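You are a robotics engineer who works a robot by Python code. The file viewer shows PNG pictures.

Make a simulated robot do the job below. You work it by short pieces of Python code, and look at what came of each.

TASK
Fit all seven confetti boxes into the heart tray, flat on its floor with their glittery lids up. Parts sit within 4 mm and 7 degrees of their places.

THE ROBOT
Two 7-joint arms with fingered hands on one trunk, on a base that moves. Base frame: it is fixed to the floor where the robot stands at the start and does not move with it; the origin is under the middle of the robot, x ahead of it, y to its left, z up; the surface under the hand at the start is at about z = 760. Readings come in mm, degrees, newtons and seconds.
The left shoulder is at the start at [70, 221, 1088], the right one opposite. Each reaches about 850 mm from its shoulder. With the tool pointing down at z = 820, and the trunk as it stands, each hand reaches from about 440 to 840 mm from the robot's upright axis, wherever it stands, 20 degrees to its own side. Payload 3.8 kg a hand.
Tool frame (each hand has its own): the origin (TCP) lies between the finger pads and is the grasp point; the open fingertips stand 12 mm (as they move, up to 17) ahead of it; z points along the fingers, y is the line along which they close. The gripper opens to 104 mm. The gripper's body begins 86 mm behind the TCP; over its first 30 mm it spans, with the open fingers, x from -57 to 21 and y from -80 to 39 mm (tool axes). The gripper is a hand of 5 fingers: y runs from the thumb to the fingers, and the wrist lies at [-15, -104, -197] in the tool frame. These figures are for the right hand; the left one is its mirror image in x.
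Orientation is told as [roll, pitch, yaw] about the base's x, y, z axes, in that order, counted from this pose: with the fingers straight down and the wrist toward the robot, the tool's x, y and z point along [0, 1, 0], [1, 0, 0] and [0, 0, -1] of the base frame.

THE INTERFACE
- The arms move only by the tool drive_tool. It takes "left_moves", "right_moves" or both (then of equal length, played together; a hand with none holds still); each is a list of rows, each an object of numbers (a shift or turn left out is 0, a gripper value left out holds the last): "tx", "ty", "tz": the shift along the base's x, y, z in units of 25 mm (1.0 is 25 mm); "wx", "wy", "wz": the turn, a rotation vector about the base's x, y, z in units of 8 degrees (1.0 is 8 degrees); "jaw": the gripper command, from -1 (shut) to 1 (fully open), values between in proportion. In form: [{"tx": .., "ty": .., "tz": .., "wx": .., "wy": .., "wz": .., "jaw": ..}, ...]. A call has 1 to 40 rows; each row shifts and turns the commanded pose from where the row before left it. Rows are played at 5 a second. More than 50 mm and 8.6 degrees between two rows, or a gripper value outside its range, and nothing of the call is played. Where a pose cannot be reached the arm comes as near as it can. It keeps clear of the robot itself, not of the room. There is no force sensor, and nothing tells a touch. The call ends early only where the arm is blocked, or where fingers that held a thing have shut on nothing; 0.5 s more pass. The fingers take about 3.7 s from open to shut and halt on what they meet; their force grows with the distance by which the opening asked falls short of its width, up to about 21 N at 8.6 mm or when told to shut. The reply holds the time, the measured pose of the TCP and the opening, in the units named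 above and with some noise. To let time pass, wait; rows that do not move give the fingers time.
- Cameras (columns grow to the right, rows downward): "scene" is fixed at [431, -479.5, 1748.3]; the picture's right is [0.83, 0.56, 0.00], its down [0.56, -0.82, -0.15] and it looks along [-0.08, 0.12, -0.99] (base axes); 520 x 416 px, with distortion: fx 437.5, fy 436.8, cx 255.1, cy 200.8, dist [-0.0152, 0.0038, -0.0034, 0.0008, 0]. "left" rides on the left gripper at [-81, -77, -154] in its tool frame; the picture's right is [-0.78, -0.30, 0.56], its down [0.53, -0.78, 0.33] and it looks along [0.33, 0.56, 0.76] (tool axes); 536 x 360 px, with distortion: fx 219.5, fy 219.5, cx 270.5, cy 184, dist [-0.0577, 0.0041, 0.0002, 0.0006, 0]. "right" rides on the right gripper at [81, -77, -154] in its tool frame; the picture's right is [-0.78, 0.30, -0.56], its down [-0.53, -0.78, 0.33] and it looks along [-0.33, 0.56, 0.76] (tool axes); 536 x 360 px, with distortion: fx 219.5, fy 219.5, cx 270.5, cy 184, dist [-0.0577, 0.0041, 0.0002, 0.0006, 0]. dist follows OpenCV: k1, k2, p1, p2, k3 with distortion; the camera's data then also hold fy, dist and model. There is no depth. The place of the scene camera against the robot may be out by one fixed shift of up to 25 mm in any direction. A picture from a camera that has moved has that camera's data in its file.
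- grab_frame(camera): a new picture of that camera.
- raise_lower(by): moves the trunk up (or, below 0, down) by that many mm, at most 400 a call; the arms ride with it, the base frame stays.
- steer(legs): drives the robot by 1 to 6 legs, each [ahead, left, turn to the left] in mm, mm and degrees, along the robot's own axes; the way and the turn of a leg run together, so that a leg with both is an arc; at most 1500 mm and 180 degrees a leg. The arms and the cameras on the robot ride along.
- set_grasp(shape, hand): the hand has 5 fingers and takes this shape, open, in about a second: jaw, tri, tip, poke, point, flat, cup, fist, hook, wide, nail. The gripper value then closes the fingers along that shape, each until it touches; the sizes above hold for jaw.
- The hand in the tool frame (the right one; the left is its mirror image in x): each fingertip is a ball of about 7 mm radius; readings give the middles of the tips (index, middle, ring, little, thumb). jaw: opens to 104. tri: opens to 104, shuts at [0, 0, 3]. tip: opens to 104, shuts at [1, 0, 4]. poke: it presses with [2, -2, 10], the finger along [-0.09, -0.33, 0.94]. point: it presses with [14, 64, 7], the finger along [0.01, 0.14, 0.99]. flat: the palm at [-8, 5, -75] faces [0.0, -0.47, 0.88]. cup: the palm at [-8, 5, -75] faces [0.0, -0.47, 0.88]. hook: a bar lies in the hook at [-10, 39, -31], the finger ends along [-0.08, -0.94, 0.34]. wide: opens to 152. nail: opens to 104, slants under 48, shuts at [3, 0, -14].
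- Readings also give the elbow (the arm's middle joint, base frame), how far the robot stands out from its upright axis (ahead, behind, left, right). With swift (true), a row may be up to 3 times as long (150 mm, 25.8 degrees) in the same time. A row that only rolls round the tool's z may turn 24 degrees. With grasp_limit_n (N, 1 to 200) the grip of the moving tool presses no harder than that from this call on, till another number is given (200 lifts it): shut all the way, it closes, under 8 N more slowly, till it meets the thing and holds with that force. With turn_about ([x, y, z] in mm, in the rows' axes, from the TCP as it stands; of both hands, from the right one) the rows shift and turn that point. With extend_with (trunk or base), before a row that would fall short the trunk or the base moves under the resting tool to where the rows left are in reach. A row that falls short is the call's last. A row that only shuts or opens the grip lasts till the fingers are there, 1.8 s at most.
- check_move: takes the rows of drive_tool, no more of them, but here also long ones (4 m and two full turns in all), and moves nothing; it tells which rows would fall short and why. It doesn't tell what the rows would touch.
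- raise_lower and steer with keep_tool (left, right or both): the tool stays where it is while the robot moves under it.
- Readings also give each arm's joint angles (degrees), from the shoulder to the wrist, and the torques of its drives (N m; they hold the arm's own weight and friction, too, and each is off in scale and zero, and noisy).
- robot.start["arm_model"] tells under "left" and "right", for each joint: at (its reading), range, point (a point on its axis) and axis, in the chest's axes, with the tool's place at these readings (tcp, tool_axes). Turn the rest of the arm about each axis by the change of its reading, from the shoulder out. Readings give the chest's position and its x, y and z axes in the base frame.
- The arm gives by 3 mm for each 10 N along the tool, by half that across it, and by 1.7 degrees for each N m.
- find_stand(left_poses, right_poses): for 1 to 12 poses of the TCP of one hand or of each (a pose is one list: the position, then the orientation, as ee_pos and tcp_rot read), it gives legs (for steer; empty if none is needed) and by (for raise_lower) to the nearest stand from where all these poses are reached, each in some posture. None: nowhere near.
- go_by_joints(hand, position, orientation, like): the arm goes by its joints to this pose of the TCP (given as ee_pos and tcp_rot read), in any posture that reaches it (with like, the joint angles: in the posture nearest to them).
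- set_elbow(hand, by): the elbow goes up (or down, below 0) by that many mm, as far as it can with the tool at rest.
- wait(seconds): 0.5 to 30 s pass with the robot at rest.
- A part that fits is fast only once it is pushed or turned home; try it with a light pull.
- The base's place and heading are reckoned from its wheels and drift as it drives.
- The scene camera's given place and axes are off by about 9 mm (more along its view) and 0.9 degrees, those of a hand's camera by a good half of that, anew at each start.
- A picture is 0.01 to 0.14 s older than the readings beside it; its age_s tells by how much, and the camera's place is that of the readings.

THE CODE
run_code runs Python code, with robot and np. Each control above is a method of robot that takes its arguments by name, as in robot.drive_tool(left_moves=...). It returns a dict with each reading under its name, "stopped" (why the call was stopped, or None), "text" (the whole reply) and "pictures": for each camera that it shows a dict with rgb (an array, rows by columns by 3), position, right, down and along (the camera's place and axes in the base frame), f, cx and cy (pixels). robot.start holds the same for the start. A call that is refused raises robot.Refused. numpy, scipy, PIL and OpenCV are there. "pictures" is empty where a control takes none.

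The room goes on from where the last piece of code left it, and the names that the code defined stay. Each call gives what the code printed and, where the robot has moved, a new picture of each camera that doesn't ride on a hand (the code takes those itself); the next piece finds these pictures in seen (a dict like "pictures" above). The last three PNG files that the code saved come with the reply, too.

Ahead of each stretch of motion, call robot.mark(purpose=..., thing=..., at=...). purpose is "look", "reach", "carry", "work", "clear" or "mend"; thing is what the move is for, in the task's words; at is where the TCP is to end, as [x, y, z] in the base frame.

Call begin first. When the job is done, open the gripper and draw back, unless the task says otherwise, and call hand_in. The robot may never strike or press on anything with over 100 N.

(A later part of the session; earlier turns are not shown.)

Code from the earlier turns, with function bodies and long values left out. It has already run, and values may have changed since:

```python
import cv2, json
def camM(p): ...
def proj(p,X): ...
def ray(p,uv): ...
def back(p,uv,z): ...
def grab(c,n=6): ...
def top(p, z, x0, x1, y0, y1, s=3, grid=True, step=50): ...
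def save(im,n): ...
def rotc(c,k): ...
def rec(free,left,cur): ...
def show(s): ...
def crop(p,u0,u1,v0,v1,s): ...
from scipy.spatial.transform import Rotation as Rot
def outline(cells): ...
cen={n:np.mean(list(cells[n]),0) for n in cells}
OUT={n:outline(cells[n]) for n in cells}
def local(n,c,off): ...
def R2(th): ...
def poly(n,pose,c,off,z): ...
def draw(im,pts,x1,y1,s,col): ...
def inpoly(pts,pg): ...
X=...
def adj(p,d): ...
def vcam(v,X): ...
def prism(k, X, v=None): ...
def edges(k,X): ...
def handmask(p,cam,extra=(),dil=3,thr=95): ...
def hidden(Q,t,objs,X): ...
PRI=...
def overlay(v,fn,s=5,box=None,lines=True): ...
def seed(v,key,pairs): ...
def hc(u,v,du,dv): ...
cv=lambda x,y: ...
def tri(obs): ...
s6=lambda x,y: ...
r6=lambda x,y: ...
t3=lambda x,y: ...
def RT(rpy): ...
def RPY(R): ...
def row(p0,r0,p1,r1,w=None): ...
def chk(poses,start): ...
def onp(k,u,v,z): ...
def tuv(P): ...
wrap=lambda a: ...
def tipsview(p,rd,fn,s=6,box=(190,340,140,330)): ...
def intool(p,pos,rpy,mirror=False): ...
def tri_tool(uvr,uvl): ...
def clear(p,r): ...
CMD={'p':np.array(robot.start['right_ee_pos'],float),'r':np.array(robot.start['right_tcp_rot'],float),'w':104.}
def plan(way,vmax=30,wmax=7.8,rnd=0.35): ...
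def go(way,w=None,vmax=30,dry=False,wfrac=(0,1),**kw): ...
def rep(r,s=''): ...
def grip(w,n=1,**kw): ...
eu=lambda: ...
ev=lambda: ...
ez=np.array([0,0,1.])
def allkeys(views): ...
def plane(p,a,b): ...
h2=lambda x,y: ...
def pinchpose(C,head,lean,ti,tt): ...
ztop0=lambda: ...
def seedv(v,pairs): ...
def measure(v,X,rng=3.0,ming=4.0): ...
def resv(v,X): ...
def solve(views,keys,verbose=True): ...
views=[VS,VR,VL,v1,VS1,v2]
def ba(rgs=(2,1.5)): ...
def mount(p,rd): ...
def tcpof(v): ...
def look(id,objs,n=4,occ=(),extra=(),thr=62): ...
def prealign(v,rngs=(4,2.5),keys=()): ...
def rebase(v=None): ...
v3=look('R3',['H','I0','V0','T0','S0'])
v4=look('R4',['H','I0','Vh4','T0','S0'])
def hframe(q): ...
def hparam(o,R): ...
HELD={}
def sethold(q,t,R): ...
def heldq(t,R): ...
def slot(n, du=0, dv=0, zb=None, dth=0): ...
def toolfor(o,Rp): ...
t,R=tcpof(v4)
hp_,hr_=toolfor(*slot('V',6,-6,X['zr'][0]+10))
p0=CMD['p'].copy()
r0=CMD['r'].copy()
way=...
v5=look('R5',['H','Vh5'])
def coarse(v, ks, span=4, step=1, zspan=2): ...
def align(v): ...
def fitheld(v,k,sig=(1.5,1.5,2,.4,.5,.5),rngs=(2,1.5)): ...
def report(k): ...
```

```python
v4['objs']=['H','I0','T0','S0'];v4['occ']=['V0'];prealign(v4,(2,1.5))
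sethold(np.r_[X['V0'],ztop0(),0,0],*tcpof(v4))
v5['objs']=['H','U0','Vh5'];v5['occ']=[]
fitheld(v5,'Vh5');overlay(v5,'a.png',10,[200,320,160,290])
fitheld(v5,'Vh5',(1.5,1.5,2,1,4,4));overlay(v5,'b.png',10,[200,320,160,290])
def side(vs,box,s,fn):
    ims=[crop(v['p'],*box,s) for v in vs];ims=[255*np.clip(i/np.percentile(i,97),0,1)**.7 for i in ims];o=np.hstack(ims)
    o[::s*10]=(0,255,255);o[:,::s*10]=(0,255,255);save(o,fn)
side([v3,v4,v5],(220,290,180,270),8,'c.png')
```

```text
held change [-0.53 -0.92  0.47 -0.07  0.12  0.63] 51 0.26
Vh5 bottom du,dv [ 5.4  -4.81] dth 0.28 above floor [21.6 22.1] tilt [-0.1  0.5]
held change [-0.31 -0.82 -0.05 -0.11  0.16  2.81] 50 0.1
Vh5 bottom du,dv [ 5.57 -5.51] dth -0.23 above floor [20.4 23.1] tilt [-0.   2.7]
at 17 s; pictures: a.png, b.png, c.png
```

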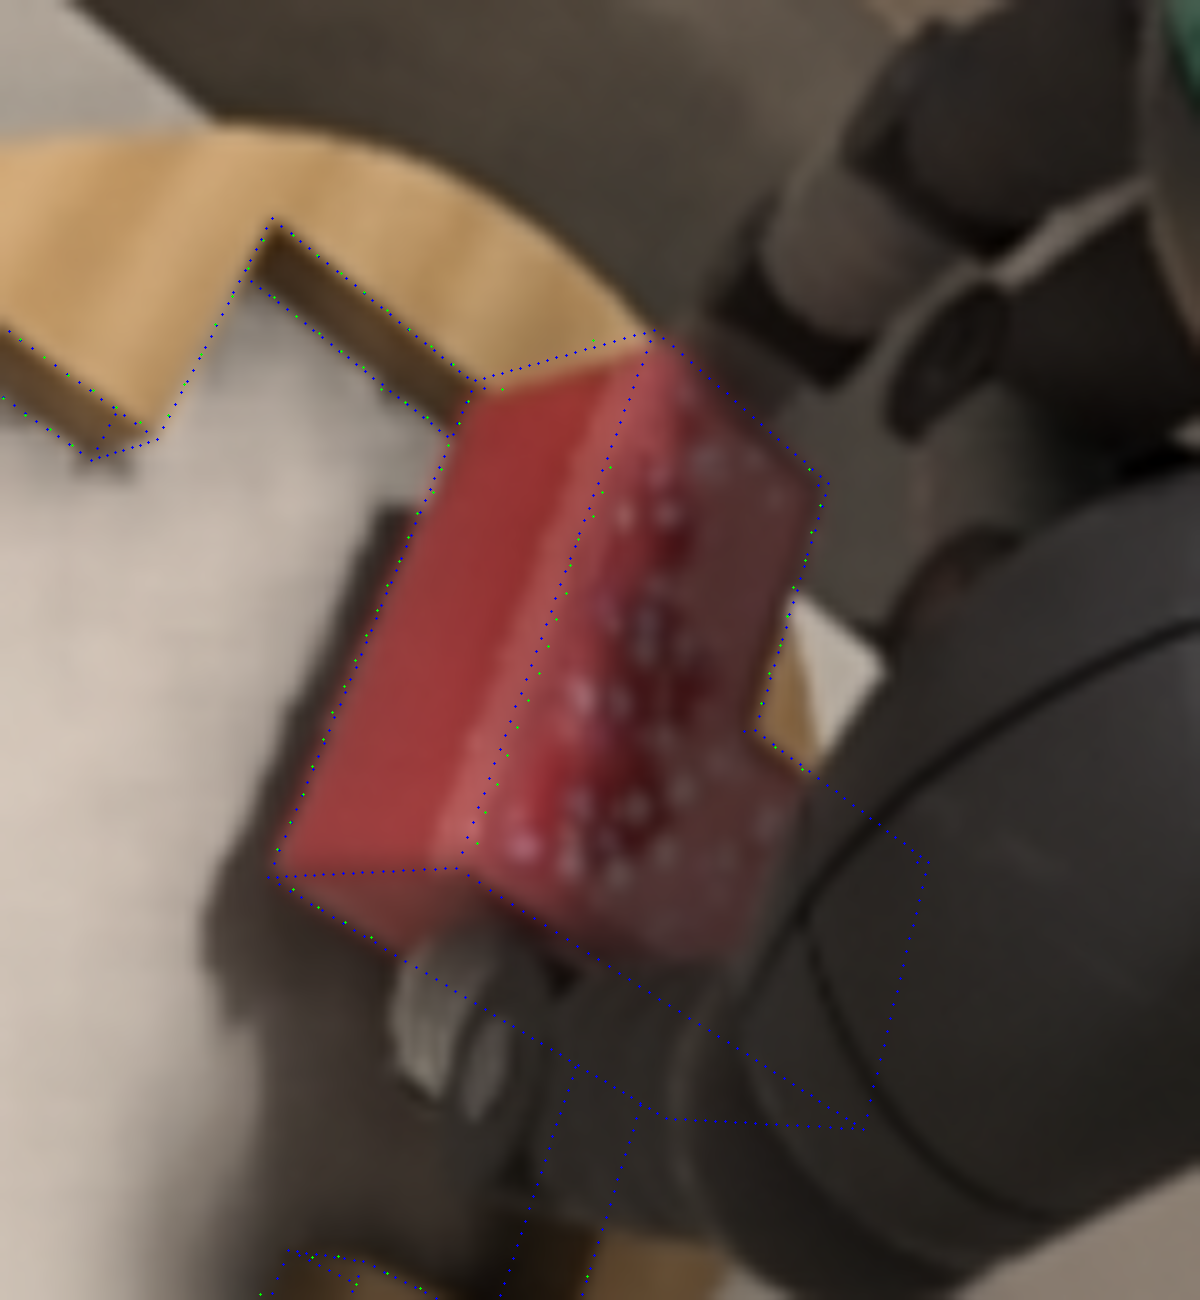

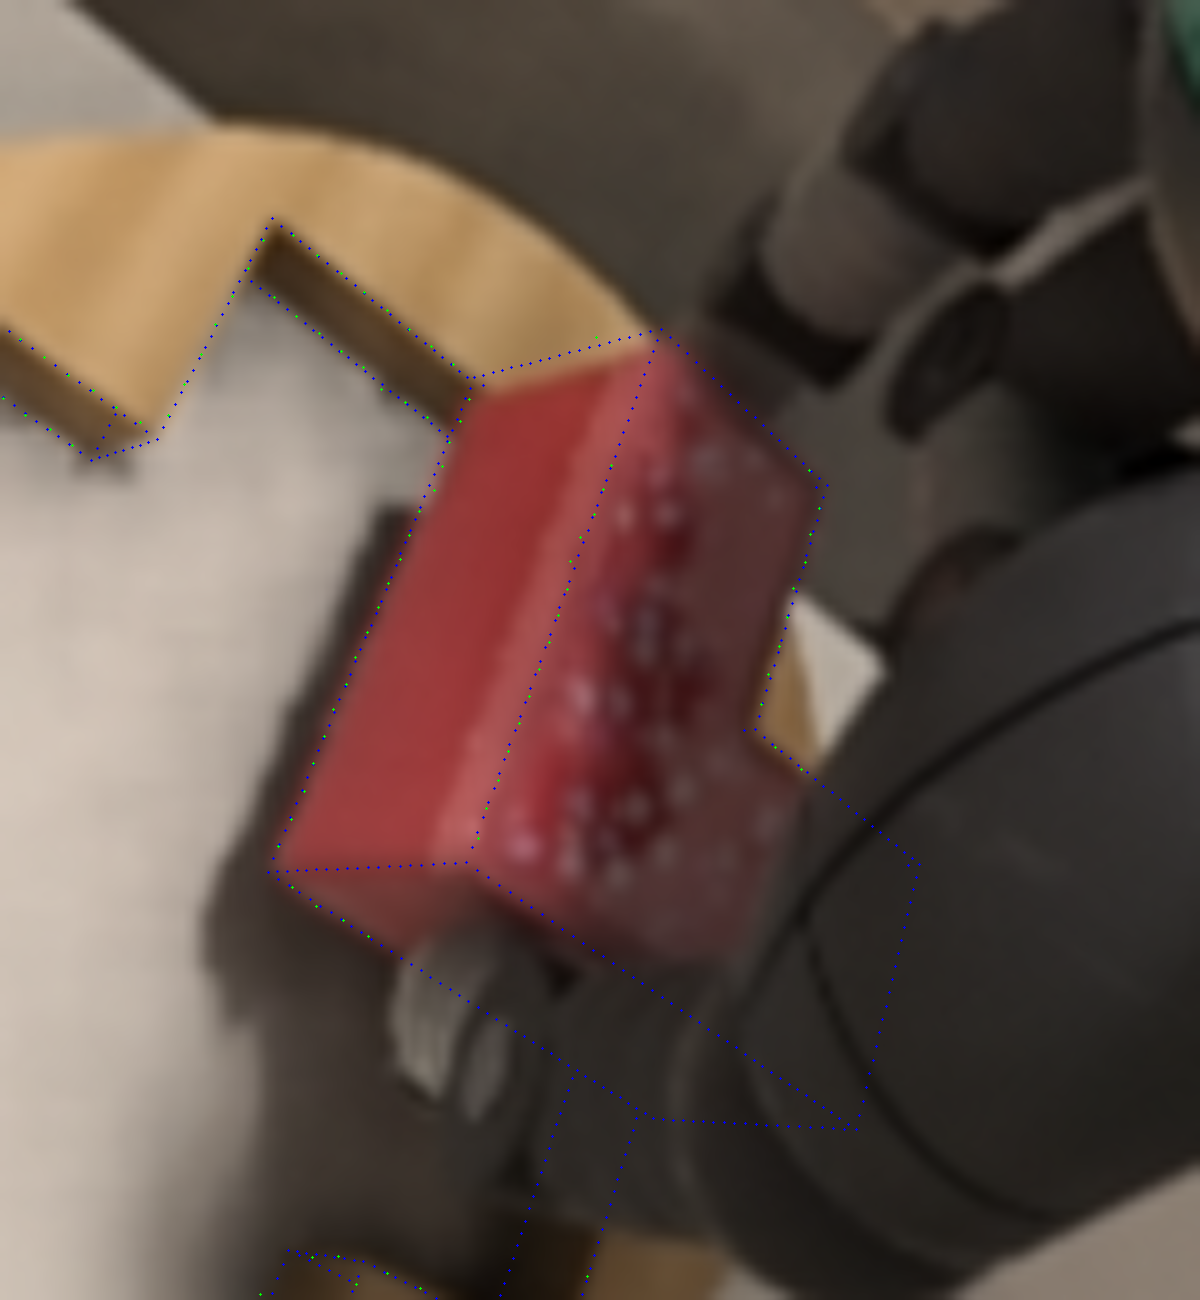

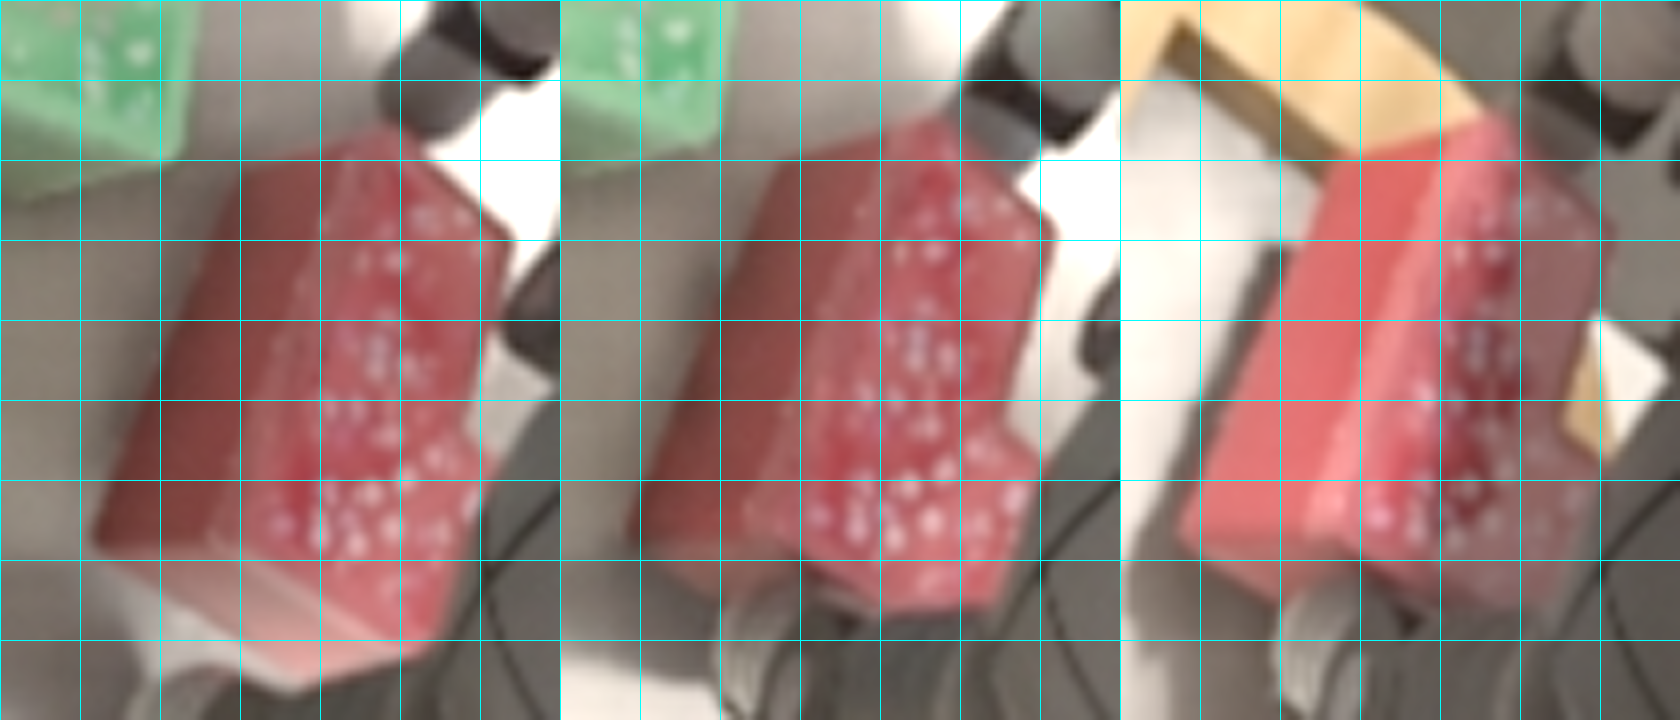

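```python
_measure1=measure
def measure(v,X,rng=3.0,ming=4.0):
    _measure1(v,X,rng,ming)
    for k,m in list(v['M'].items()):
        if k[0]=='H': continue
        n=len(OUT[k[0]][0]);m=m[m[:,0]<2*n]   # upright corners are rounded: drop them
        inner=np.abs(np.linalg.norm(m[:,7:10],axis=1)-(2**.5-1))<1e-6
        m[inner,6]*=0.3                        # lid skirt makes the near top edge ambiguous
        if len(m): v['M'][k]=m
        else: del v['M'][k]
ba((1.5,))if False else None
fitheld(v5,'Vh5',(1.5,1.5,2,.5,1.5,3))
def cmdfor(v,o,Rp):
    # commanded pose that brings the held box to (o,Rp), relative to what view v measured
    t,R=tcpof(v);p,r=toolfor(o,Rp);c=v['cmd'];return c[0]+(p-t),RPY(RT(r)@R.T@RT(c[1]))
sethold(X['Vh5'],*tcpof(v5));zf=X['zf'][0]
way=[cmdfor(v5,*slot('V',3.5,-3.5,zf+3)),cmdfor(v5,*slot('V',-.5,.5,zf+2))];print(way)
go(way,vmax=8)
v6=look('R6',['H','U0','Vh6']);X['Vh6']=heldq(*tcpof(v6));align(v6);fitheld(v6,'Vh6',(1,1,1.5,.5,1,2))
overlay(v6,'a.png',8,[170,330,150,320])
```

```text
held change [-0.52 -0.81 -0.12 -0.07 -0.    1.82] 50 0.1
Vh5 bottom du,dv [ 5.54 -5.28] dth -0.31 above floor [21.  22.7] tilt [-0.2  1.7]
[(array([ 592.2113467 , -371.47892324,  799.20412484]), array([-13.47409732,  -1.47639592,  67.60595441])), (array([ 597.46321621, -369.37705106,  798.20412484]), array([-13.47409732,  -1.47639592,  67.60595441]))]
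5 rows {'rail': 41, 'wall': 87, 'bottle': 60} t 18.4 stopped None 
 cmd [ 597.5 -369.4  798.2] [-13.5  -1.5  67.6] meas [598.1, -370.1, 801.7] [-13.7, -1.8, 67.4] w 44.8 
 tips [[0.4, 28.9, 4.1], [-9.2, -3.1, -59.0], [-25.1, -5.4, -65.1], [-36.6, -7.0, -70.2], [0.3, -31.6, 2.3]] 
 q [60.4, 62.9, -47.1, 76.7, 102.6, -62.0, -72.7] tq [10.44, 5.97, 6.18, 1.32, 0.05, 0.59, -0.13]
align [ 1.  1. -1.] [-0.28  0.43 -0.98  0.04 -0.01 -0.02] {'H': (267, 0.18), 'U0': (30, 0.2)}
held change [ 0.26 -0.28 -0.02  0.03 -0.09  0.8 ] 47 0.12
Vh6 bottom du,dv [0.33 0.24] dth 0.04 above floor [4.2 4.9] tilt [0.3 0.7]
at 18 s; pictures: scene, a.png
```

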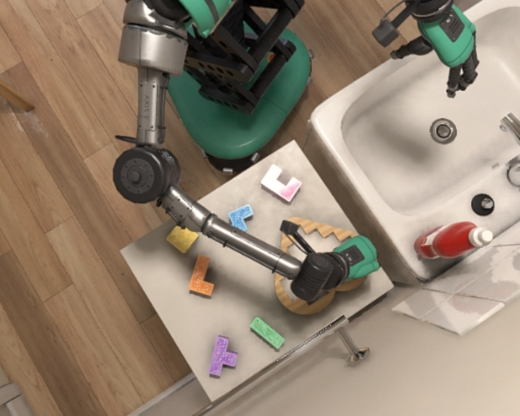

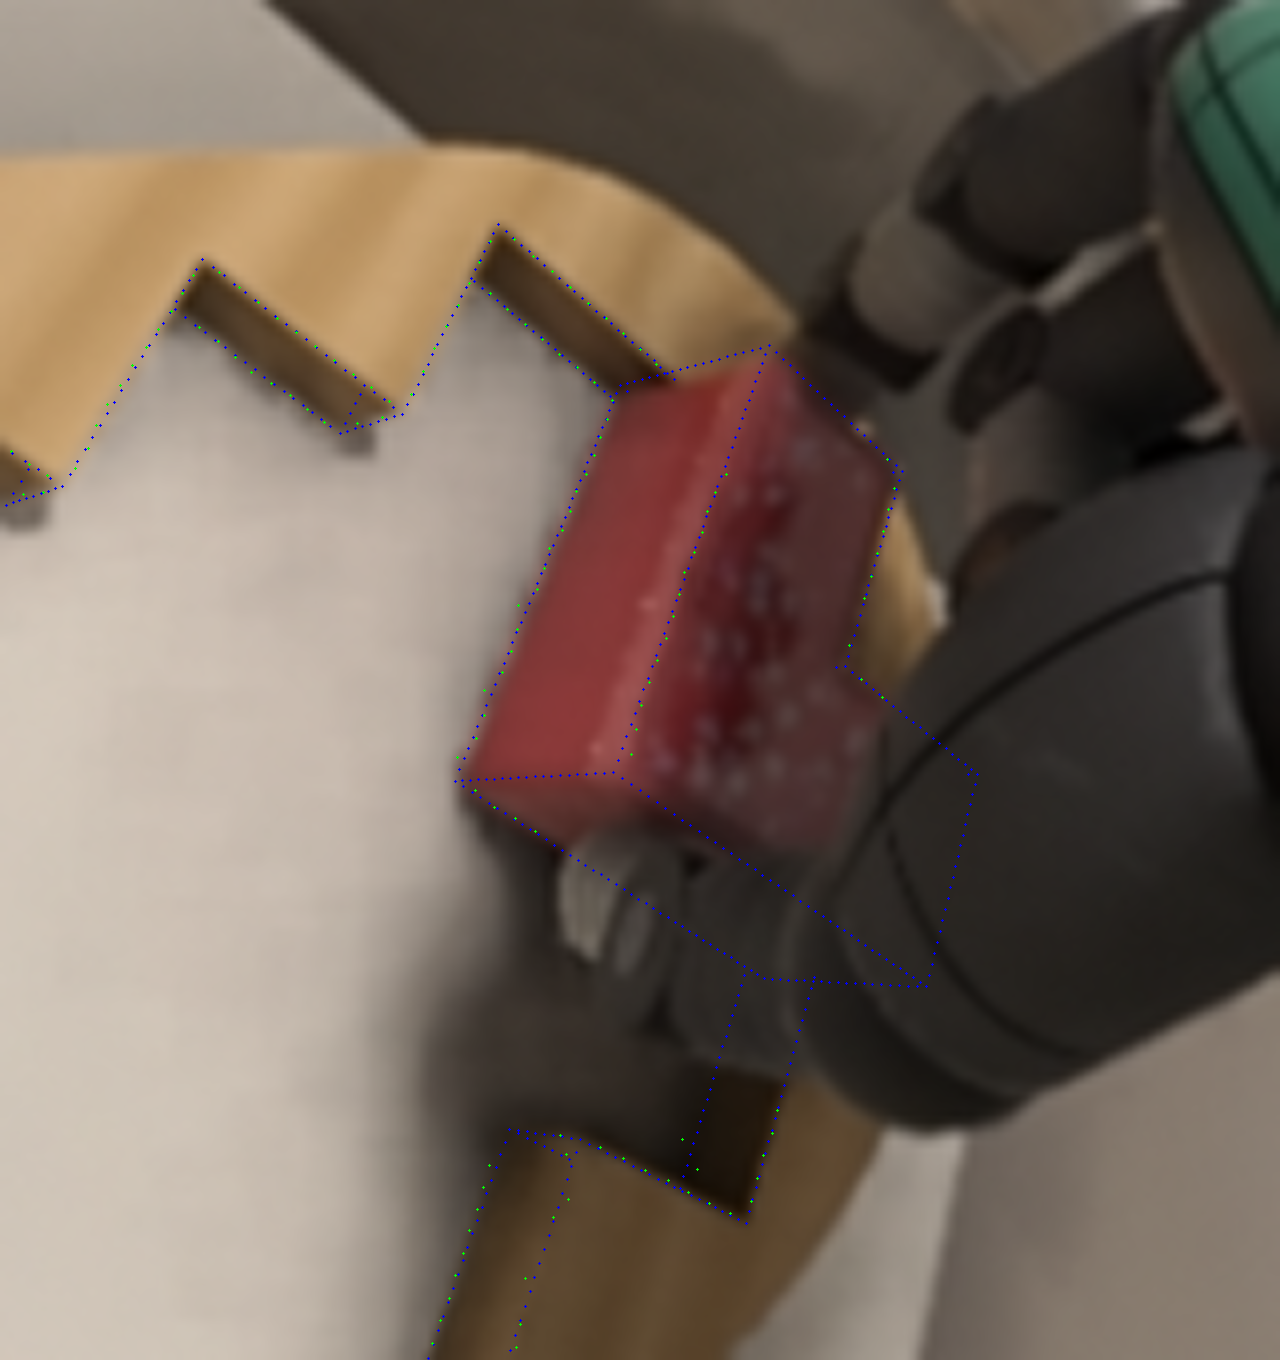

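```python
go([(CMD['p']+ez*2.2-eu()*.3+ev()*.2,CMD['r'])])
sethold(X['Vh6'],*tcpof(v6))
v7=look('R7',['H','U0','Vh7']);X['Vh7']=heldq(*tcpof(v7));align(v7);fitheld(v7,'Vh7',(1,1,1.5,.5,1,2));print(tcpof(v6)[0],tcpof(v7)[0])
```

```text
1 rows {'rail': 41, 'wall': 87, 'bottle': 60} t 19.1 stopped None 
 cmd [ 597.8 -369.2  800.4] [-13.5  -1.5  67.6] meas [598.2, -370.2, 802.0] [-13.6, -1.6, 67.3] w 44.8 
 tips [[0.4, 28.9, 4.1], [-9.2, -3.1, -59.0], [-25.1, -5.4, -65.1], [-36.6, -7.0, -70.2], [0.3, -31.6, 2.3]] 
 q [60.6, 62.8, -47.1, 76.8, 102.3, -62.2, -72.3] tq [12.25, 7.24, 7.38, 1.95, 0.24, 0.54, -0.05]
align [0. 0. 0.] [ 0.15  0.39  0.11  0.08 -0.02 -0.03] {'H': (282, 0.15), 'U0': (26, 0.13)}
held change [-0.35  0.11 -0.53  0.05  0.33  0.48] 49 0.1
Vh7 bottom du,dv [-0.05  0.34] dth -0.56 above floor [4.2 5.4] tilt [0.6 1.3]
[ 597.36759356 -370.29536316  801.35263901] [ 598.22636061 -370.19297113  801.57644832]
at 19 s; pictures: scene
```

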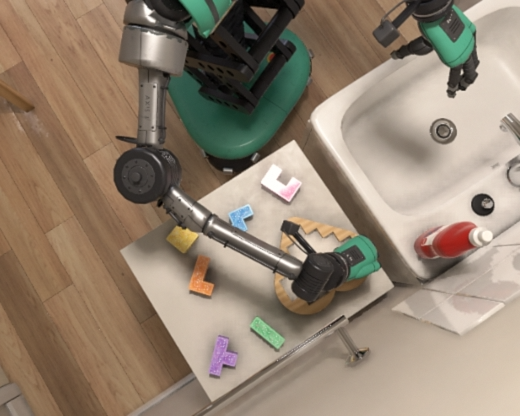

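```python
robot.mark(purpose='clear',thing='red V confetti box',at=[float(x) for x in CMD['p']+ez*35])
go([(CMD['p']+ez*0.8-eu()*.5,CMD['r'])],w=62)
X['V1']=np.r_[onp('H',*cen['V'],0)[:2],X['H'][2]]
def fitplaced(v,ks):
    allo=v['objs'];v['objs']=[k for k in allo if k not in ks];oc=v['occ'];v['occ']=oc+ks;align(v);v['objs']=allo;v['occ']=oc
    for rg in(3,2,1.5): measure(v,X,rg);solve([v],ks,False)
    for k in ks:
        r=resv(v,X)[k];print(len(r),round(float(np.median(abs(r))*1.48),2),end=' ');report(k)
v8=look('R8',['H','U0','V1']);fitplaced(v8,['V1'])
overlay(v8,'a.png',8,[170,330,150,320])
```

```text
1 rows {'rail': 41, 'wall': 87, 'bottle': 59} t 20.7 stopped None 
 cmd [ 598.  -368.7  801.2] [-13.5  -1.5  67.6] meas [597.9, -369.0, 801.2] [-13.5, -1.5, 67.3] w 63.9 
 tips [[-0.3, 38.6, 3.8], [-9.1, -3.7, -47.9], [-25.3, -6.4, -56.5], [-37.2, -8.3, -62.8], [0.6, -40.1, 3.3]] 
 q [60.6, 62.9, -47.2, 77.0, 102.2, -62.1, -72.1] tq [12.7, 6.89, 7.79, 2.07, 0.58, 0.41, -0.01]
align [-1.  1.  0.] [ 0.48  1.73  0.65  0.06 -0.    0.03] {'H': (264, 0.15), 'U0': (27, 0.18)}
61 0.08 V1 du,dv [-0.32  0.44] dth 0.14
at 21 s; pictures: scene, a.png
```

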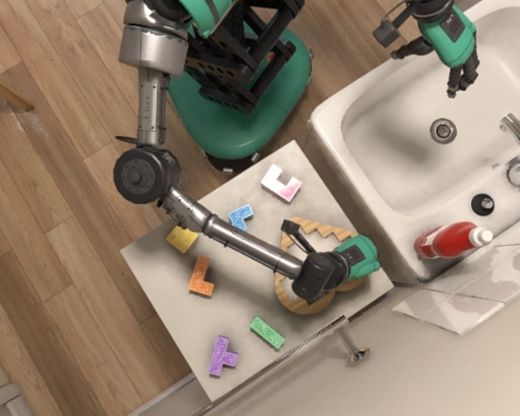

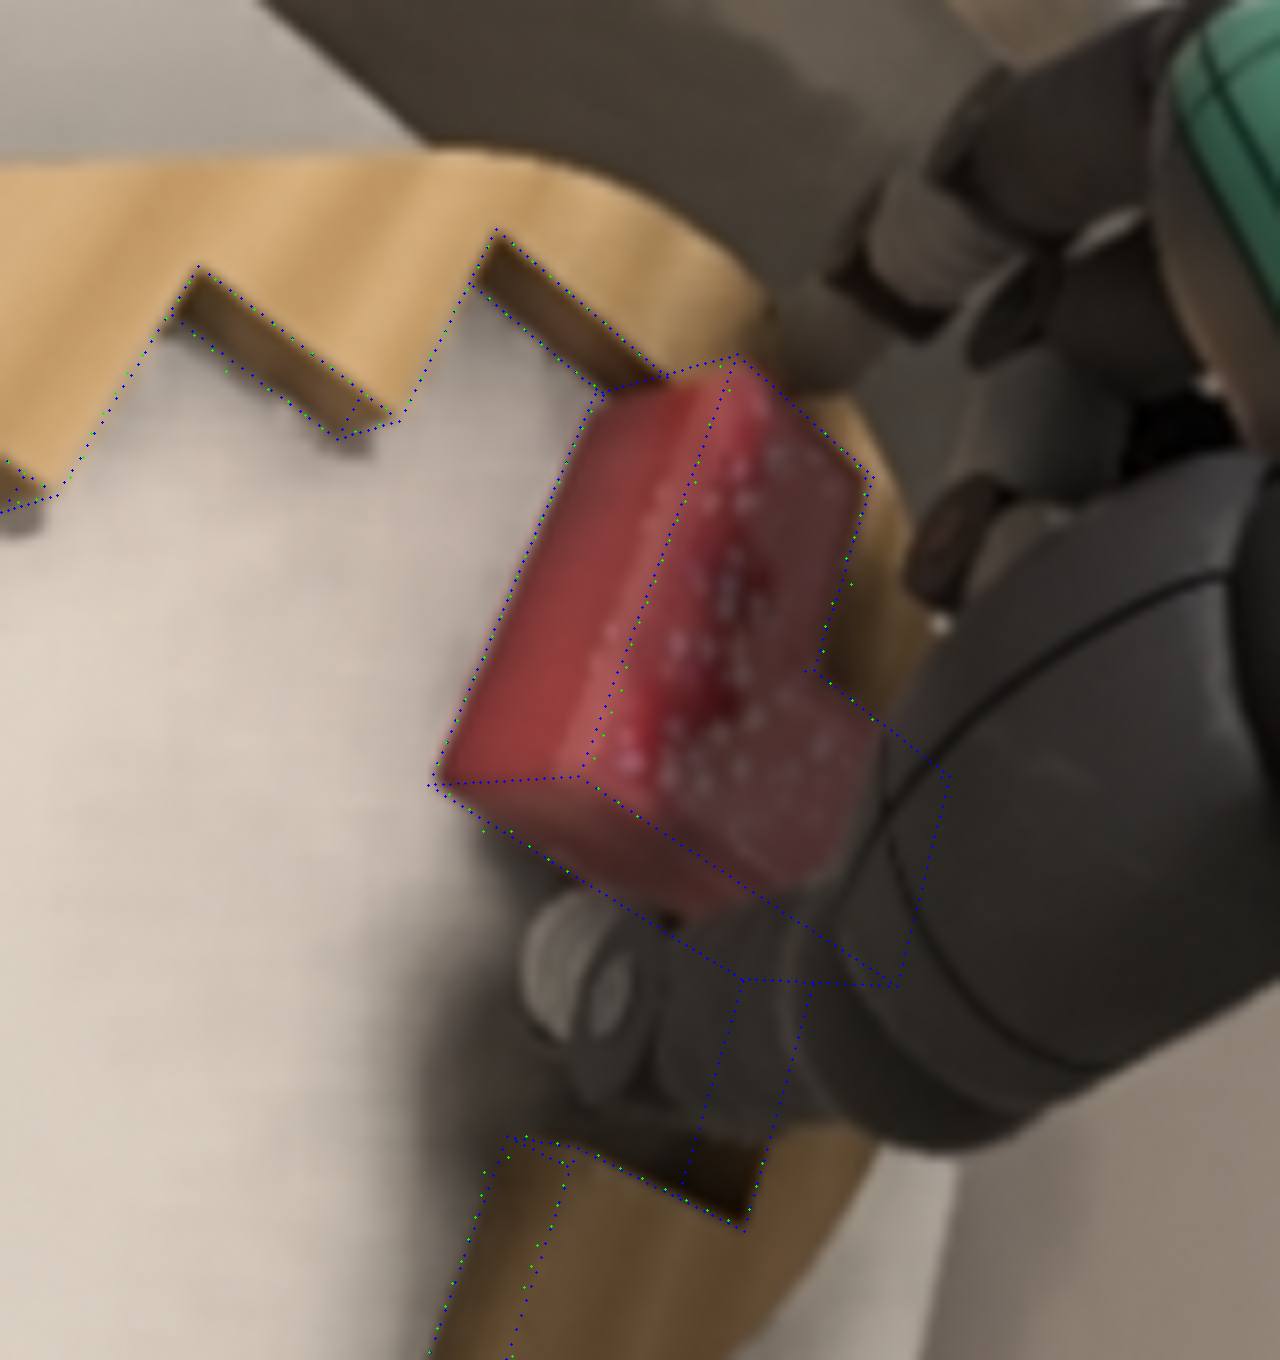

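```python
views.append(v8)
def grasppose(n,u,v,a,lean=0,depth=1.2):
    return pinchpose(onp(n+'0',u,v,ztop0()-depth-3.5),wrap(X[n+'0'][2]+a),lean,[0,30,3.5],[0,-31.5,3.5])
gp,gr=grasppose('U',3,4,0);print(gp,gr)
p0,r0=CMD['p'].copy(),CMD['r'].copy()
way=[(p0+ez*38,r0),(np.r_[gp[:2],835],gr),(gp,gr)]
go(way,dry=True)
robot.mark(purpose='reach',thing='pink U confetti box',at=[float(x) for x in gp])
go(way,w=42,wfrac=(.3,.7))
v9=look('R9',['U0','S0']);align(v9);t,R=tcpof(v9);print(t-gp,RPY(R)-gr)
overlay(v9,'a.png',4,[0,380,100,360])
```

```text
[ 382.14826067 -328.6910352   781.25692604] [ 0.          0.         90.34116119]
12 rows {'rail': 40, 'wall': 87, 'bottle': 59} every row is in reach
12 rows {'rail': 40, 'wall': 87, 'bottle': 59} t 23.6 stopped None 
 cmd [ 382.1 -328.7  781.3] [ 0.   0.  90.3] meas [383.3, -331.0, 779.9] [-0.2, 0.1, 90.3] w 42.0 
 tips [[-0.2, 28.3, 4.3], [-8.8, -3.5, -47.1], [-25.1, -7.0, -54.1], [-35.2, -8.1, -62.7], [0.2, -29.1, 3.3]] 
 q [41.5, 91.0, -48.2, 109.9, 123.3, -63.7, -85.6] tq [7.32, 9.29, 7.61, 0.3, 0.64, -0.06, 0.02]
align [0. 2. 0.] [ 0.08  0.89 -0.86 -0.08 -0.22  0.07] {'U0': (88, 0.09), 'S0': (105, 0.18)}
[ 0.85899218 -2.30249773 -1.00742706] [ 0.00168989  0.19335311 -0.00825305]
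at 24 s; pictures: scene, a.png
```

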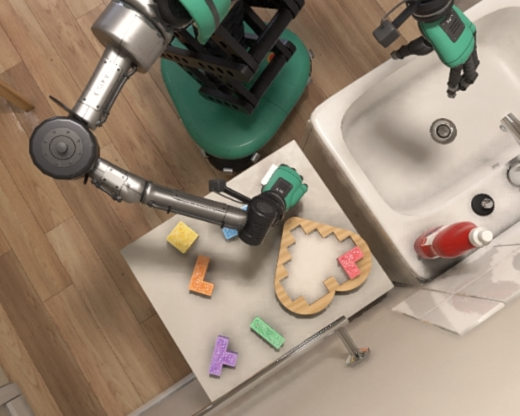

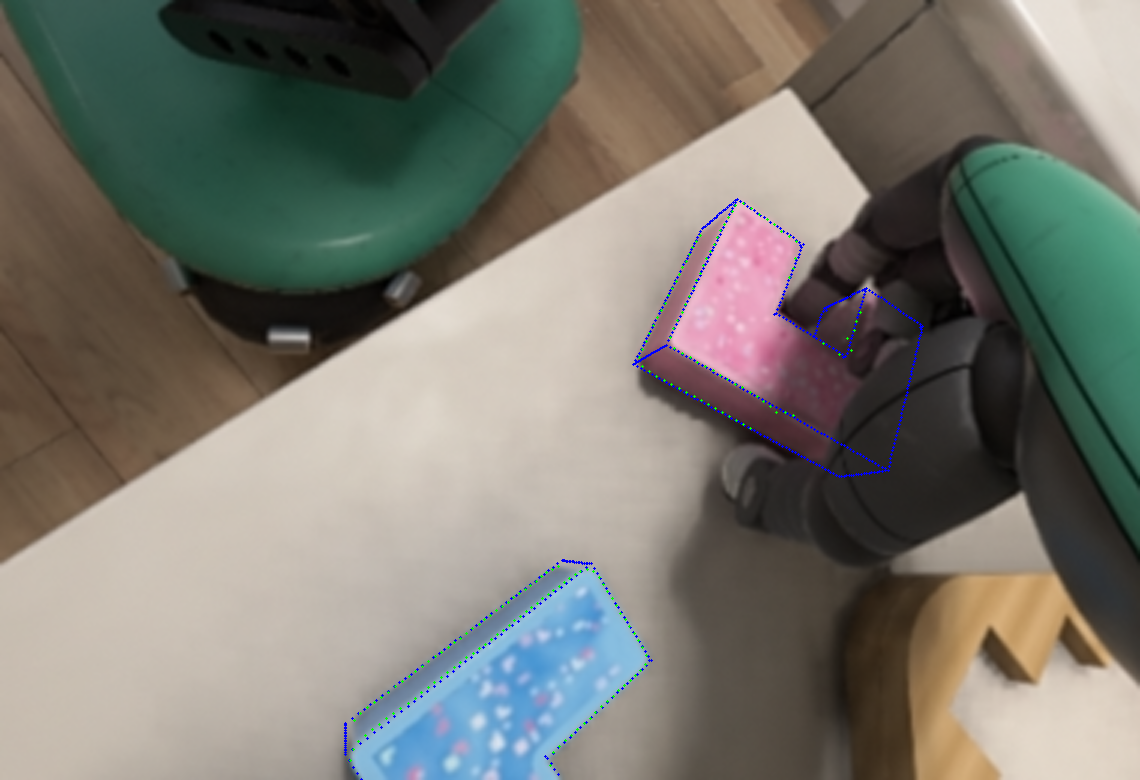

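```python
views.append(v9)
def closeon(n,vpre,gp,id,objs,w1,force=12):
    t,R=tcpof(vpre)
    go([(CMD['p']+(gp-t)*.8,CMD['r'])],w=w1,grasp_limit_n=force)
    grip(0)
    k=n+'h'+id;X[k]=np.r_[X[n+'0'],ztop0(),0,0]
    v=look('R'+id,objs+[k])
    if objs: align(v)
    sethold(X[k],*tcpof(v));print('tcp-gp',tcpof(v)[0]-gp)
    return v,k
v10,k=closeon('U',v9,gp,'10',['S0'],34)
fitheld(v10,k,(2,2,3,.7,2,2),(3,2,1.5));overlay(v10,'a.png',8,[180,330,150,290])
```

```text
1 rows {'rail': 168, 'wall': 238, 'bottle': 229} t 24.3 stopped None 
 cmd [ 381.5 -326.8  782.1] [ 0.   0.  90.3] meas [382.6, -327.4, 780.5] [-0.2, 0.1, 90.3] w 34.6 
 tips [[0.0, 22.5, 3.7], [-9.2, -4.1, -48.4], [-24.9, -7.2, -55.8], [-35.2, -8.1, -62.7], [-0.1, -23.9, 2.1]] 
 q [41.5, 91.2, -48.1, 110.3, 123.2, -63.6, -85.2] tq [6.43, 10.11, 7.21, 0.7, 0.69, 0.06, 0.01]
grip t 25.7 stopped None 
 cmd [ 381.5 -326.8  782.1] [ 0.   0.  90.3] meas [382.4, -327.3, 780.5] [-0.2, 0.0, 90.3] w 18.9 
 tips [[-0.5, 15.5, 4.4], [-8.5, -3.9, -52.5], [-24.3, -6.8, -61.3], [-35.8, -6.3, -67.5], [0.1, -19.1, 2.6]] 
 q [41.5, 91.2, -48.2, 110.3, 123.3, -63.6, -85.2] tq [6.93, 9.42, 7.27, 0.28, 0.64, 0.02, -0.03]
align [-2.  0.  2.] [ 0.91  0.67 -0.07  0.03  0.01  0.03] {'S0': (103, 0.12)}
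tcp-gp [ 0.39356578 -0.23574623  1.05650486]
held change [-0.34  0.39  0.35  0.22  0.14 -0.11] 79 0.06
Uh10 bottom du,dv [ -27.5  -226.48] dth 113.88 above floor [-17.7 -17.5] tilt [ 0.1 -0.1]
at 26 s; pictures: scene, a.png
```

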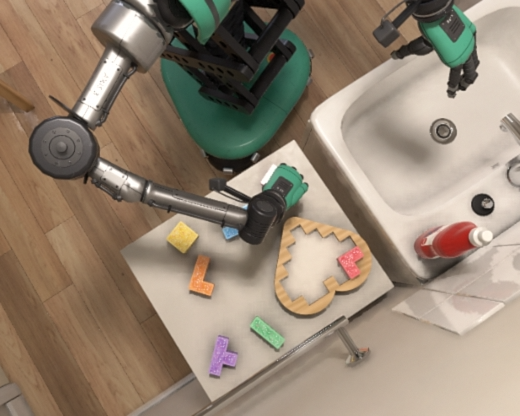

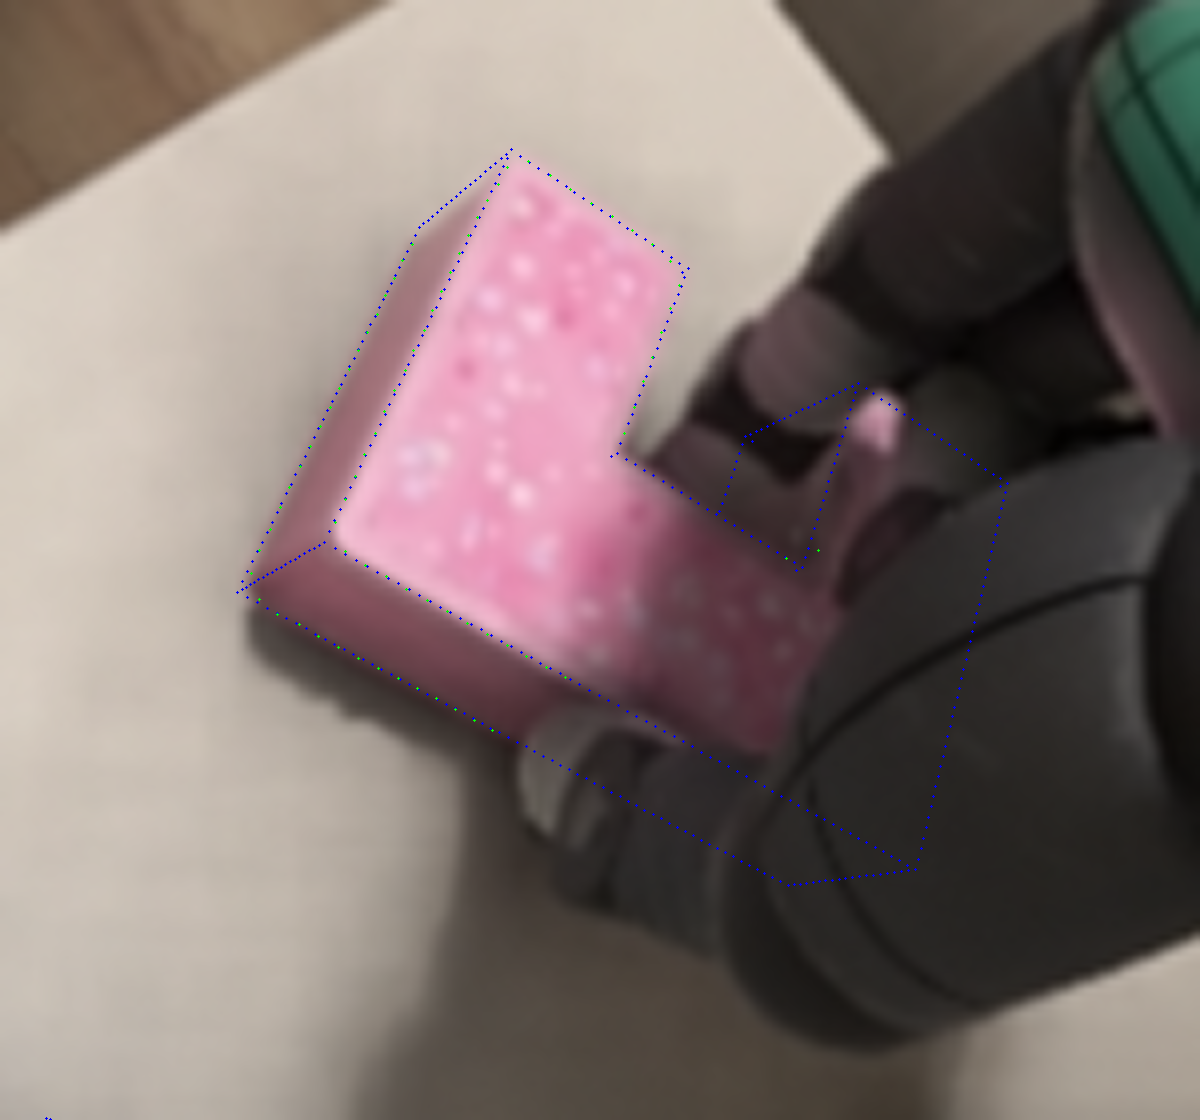

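```python
def carry(n,name,du,dv,above=4,zc=808,pre=None,dry=False):
    hp_,hr_=toolfor(*slot(n,du,dv,X['zr'][0]+above));p0,r0=CMD['p'].copy(),CMD['r'].copy()
    h=zc-X['zt'][0];h2=zc-X['zr'][0]-above
    way=(pre or [(p0+ez*(h+4),r0)])+[(hp_+ez*(h2+4),hr_),(hp_,hr_)]
    go(way,dry=True)
    if dry: return
    robot.mark(purpose='carry',thing=name,at=[float(x) for x in toolfor(*slot(n))[0]])
    go(way)
def see(n,id,objs,sig=(1,1,1.5,.5,2,2),box=(110,340,100,330)):
    k=n+'h'+id;v=look('R'+id,objs+[k]);X[k]=heldq(*tcpof(v));align(v);fitheld(v,k,sig,(3,2,1.5));overlay(v,'a.png',8,box)
    print('tcp',np.round(tcpof(v)[0],2),'tcp-cmd',np.round(tuv(tcpof(v)[0])-tuv(CMD['p']),2));return v,k
fitheld(v10,k,(2,2,3,.2,.3,.3));sethold(X[k],*tcpof(v10))
carry('U','pink U confetti box',5,-3)
v11,k=see('U','11',['H','V1','I0'])
```

```text
held change [-0.27  0.48  0.32  0.03  0.01  0.  ] 79 0.07
Uh10 bottom du,dv [ -27.55 -226.48] dth 113.84 above floor [-17.8 -17.8] tilt [0. 0.]
19 rows {'rail': 34, 'wall': 65, 'bottle': 130} every row is in reach
19 rows {'rail': 34, 'wall': 65, 'bottle': 130} t 29.9 stopped None 
 cmd [ 564.7 -433.   815.6] [ -0.1  -0.  -23.5] meas [563.7, -433.5, 814.7] [-0.1, -0.4, -23.2] w 19.3 
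 tips [[1.0, 15.9, 4.0], [-7.1, -2.9, -59.0], [-24.8, -4.9, -65.7], [-36.2, -5.0, -69.9], [2.7, -17.9, 2.7]] 
 q [47.7, 74.2, -40.0, 101.6, 48.4, -64.0, 51.5] tq [9.77, 9.5, 8.43, 1.54, -0.54, 0.53, 0.0]
align [1. 1. 0.] [ 0.38  0.38  0.31 -0.08 -0.01 -0.05] {'H': (148, 0.15), 'V1': (93, 0.11), 'I0': (7, 0.03)}
held change [ 0.44  0.18 -1.3   0.3   0.66 -0.74] 79 0.11
Uh11 bottom du,dv [ 4.98 -3.14] dth -1.05 above floor [13.6 15.3] tilt [ 0.6 -0.9]
tcp [ 563.72 -433.38  814.17] tcp-cmd [ 0.75 -0.72 -1.38]
at 30 s; pictures: scene, a.png
```

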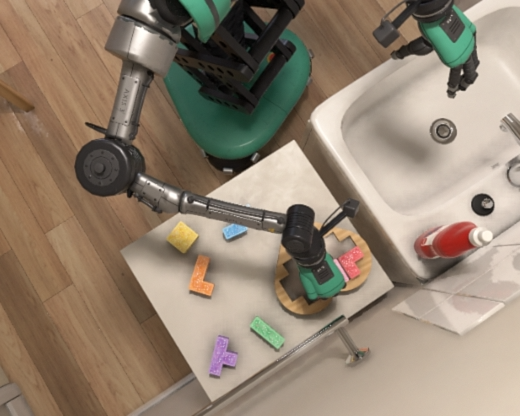

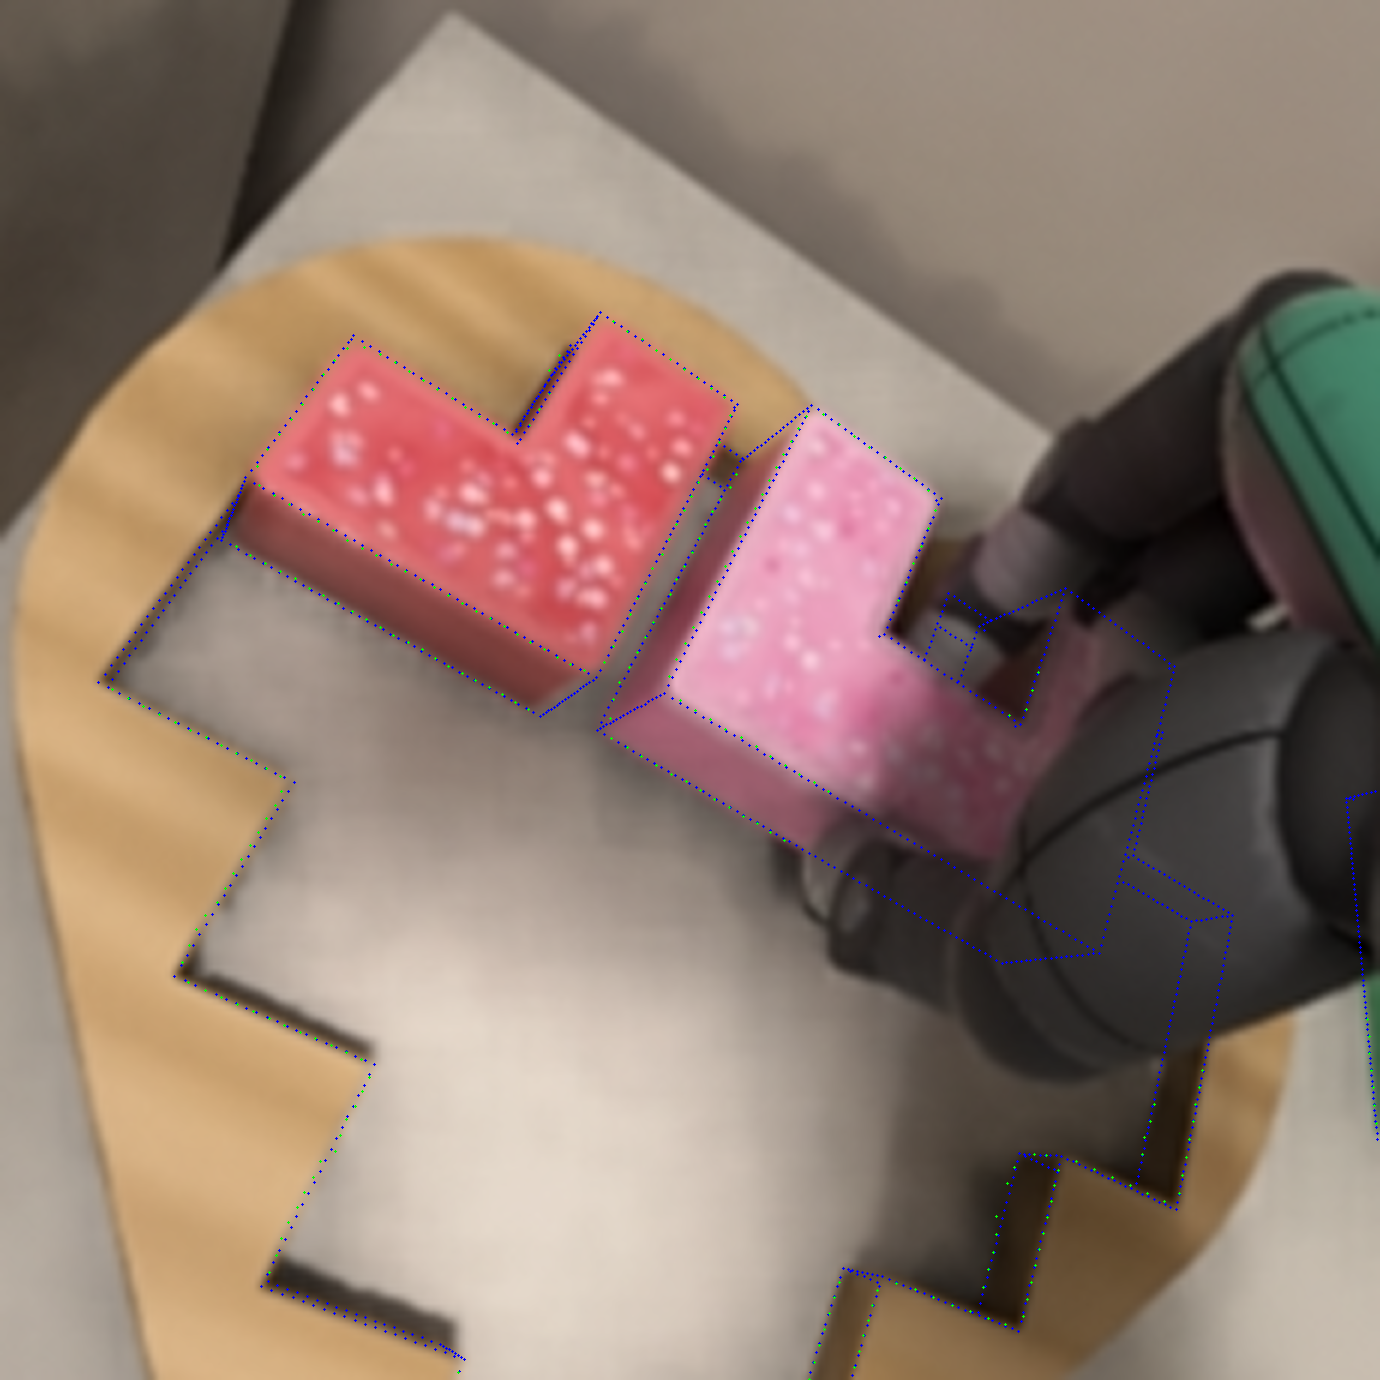

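```python
def moveheld(v,k,targets,vmax=8):
    sethold(X[k],*tcpof(v));way=[cmdfor(v,*slot(k[0],du,dv,X['zf'][0]+h)) for du,dv,h in targets];return go(way,vmax=vmax)
moveheld(v11,k,[(0,-2.5,14)],vmax=4)
v12,k=see('U','12',['H','V1'],sig=(.7,.7,1,.4,1,1))
```

```text
3 rows {'rail': 45, 'wall': 64, 'bottle': 125} t 31.0 stopped None 
 cmd [ 567.5 -428.6  815.3] [ -1.    0.6 -22.4] meas [566.0, -427.7, 813.8] [-1.0, 0.4, -22.6] w 19.3 
 tips [[1.0, 15.9, 4.0], [-7.1, -2.9, -59.0], [-24.8, -4.9, -65.7], [-36.2, -5.0, -69.9], [0.9, -17.7, 2.9]] 
 q [49.0, 72.5, -40.3, 100.8, 48.1, -66.0, 49.8] tq [11.03, 8.2, 8.72, 1.36, -0.54, 0.35, -0.06]
align [1. 2. 0.] [ 1.19  0.27 -0.5  -0.04 -0.   -0.14] {'H': (150, 0.13), 'V1': (91, 0.09)}
held change [-0.11  0.11  0.78  0.08 -0.22  0.39] 59 0.09
Uh12 bottom du,dv [ 0.13 -3.02] dth 0.45 above floor [13.7 14.8] tilt [-0.3  0.6]
tcp [ 566.45 -428.84  814.13] tcp-cmd [ 0.66 -0.91 -1.15]
at 31 s; pictures: scene, a.png
```

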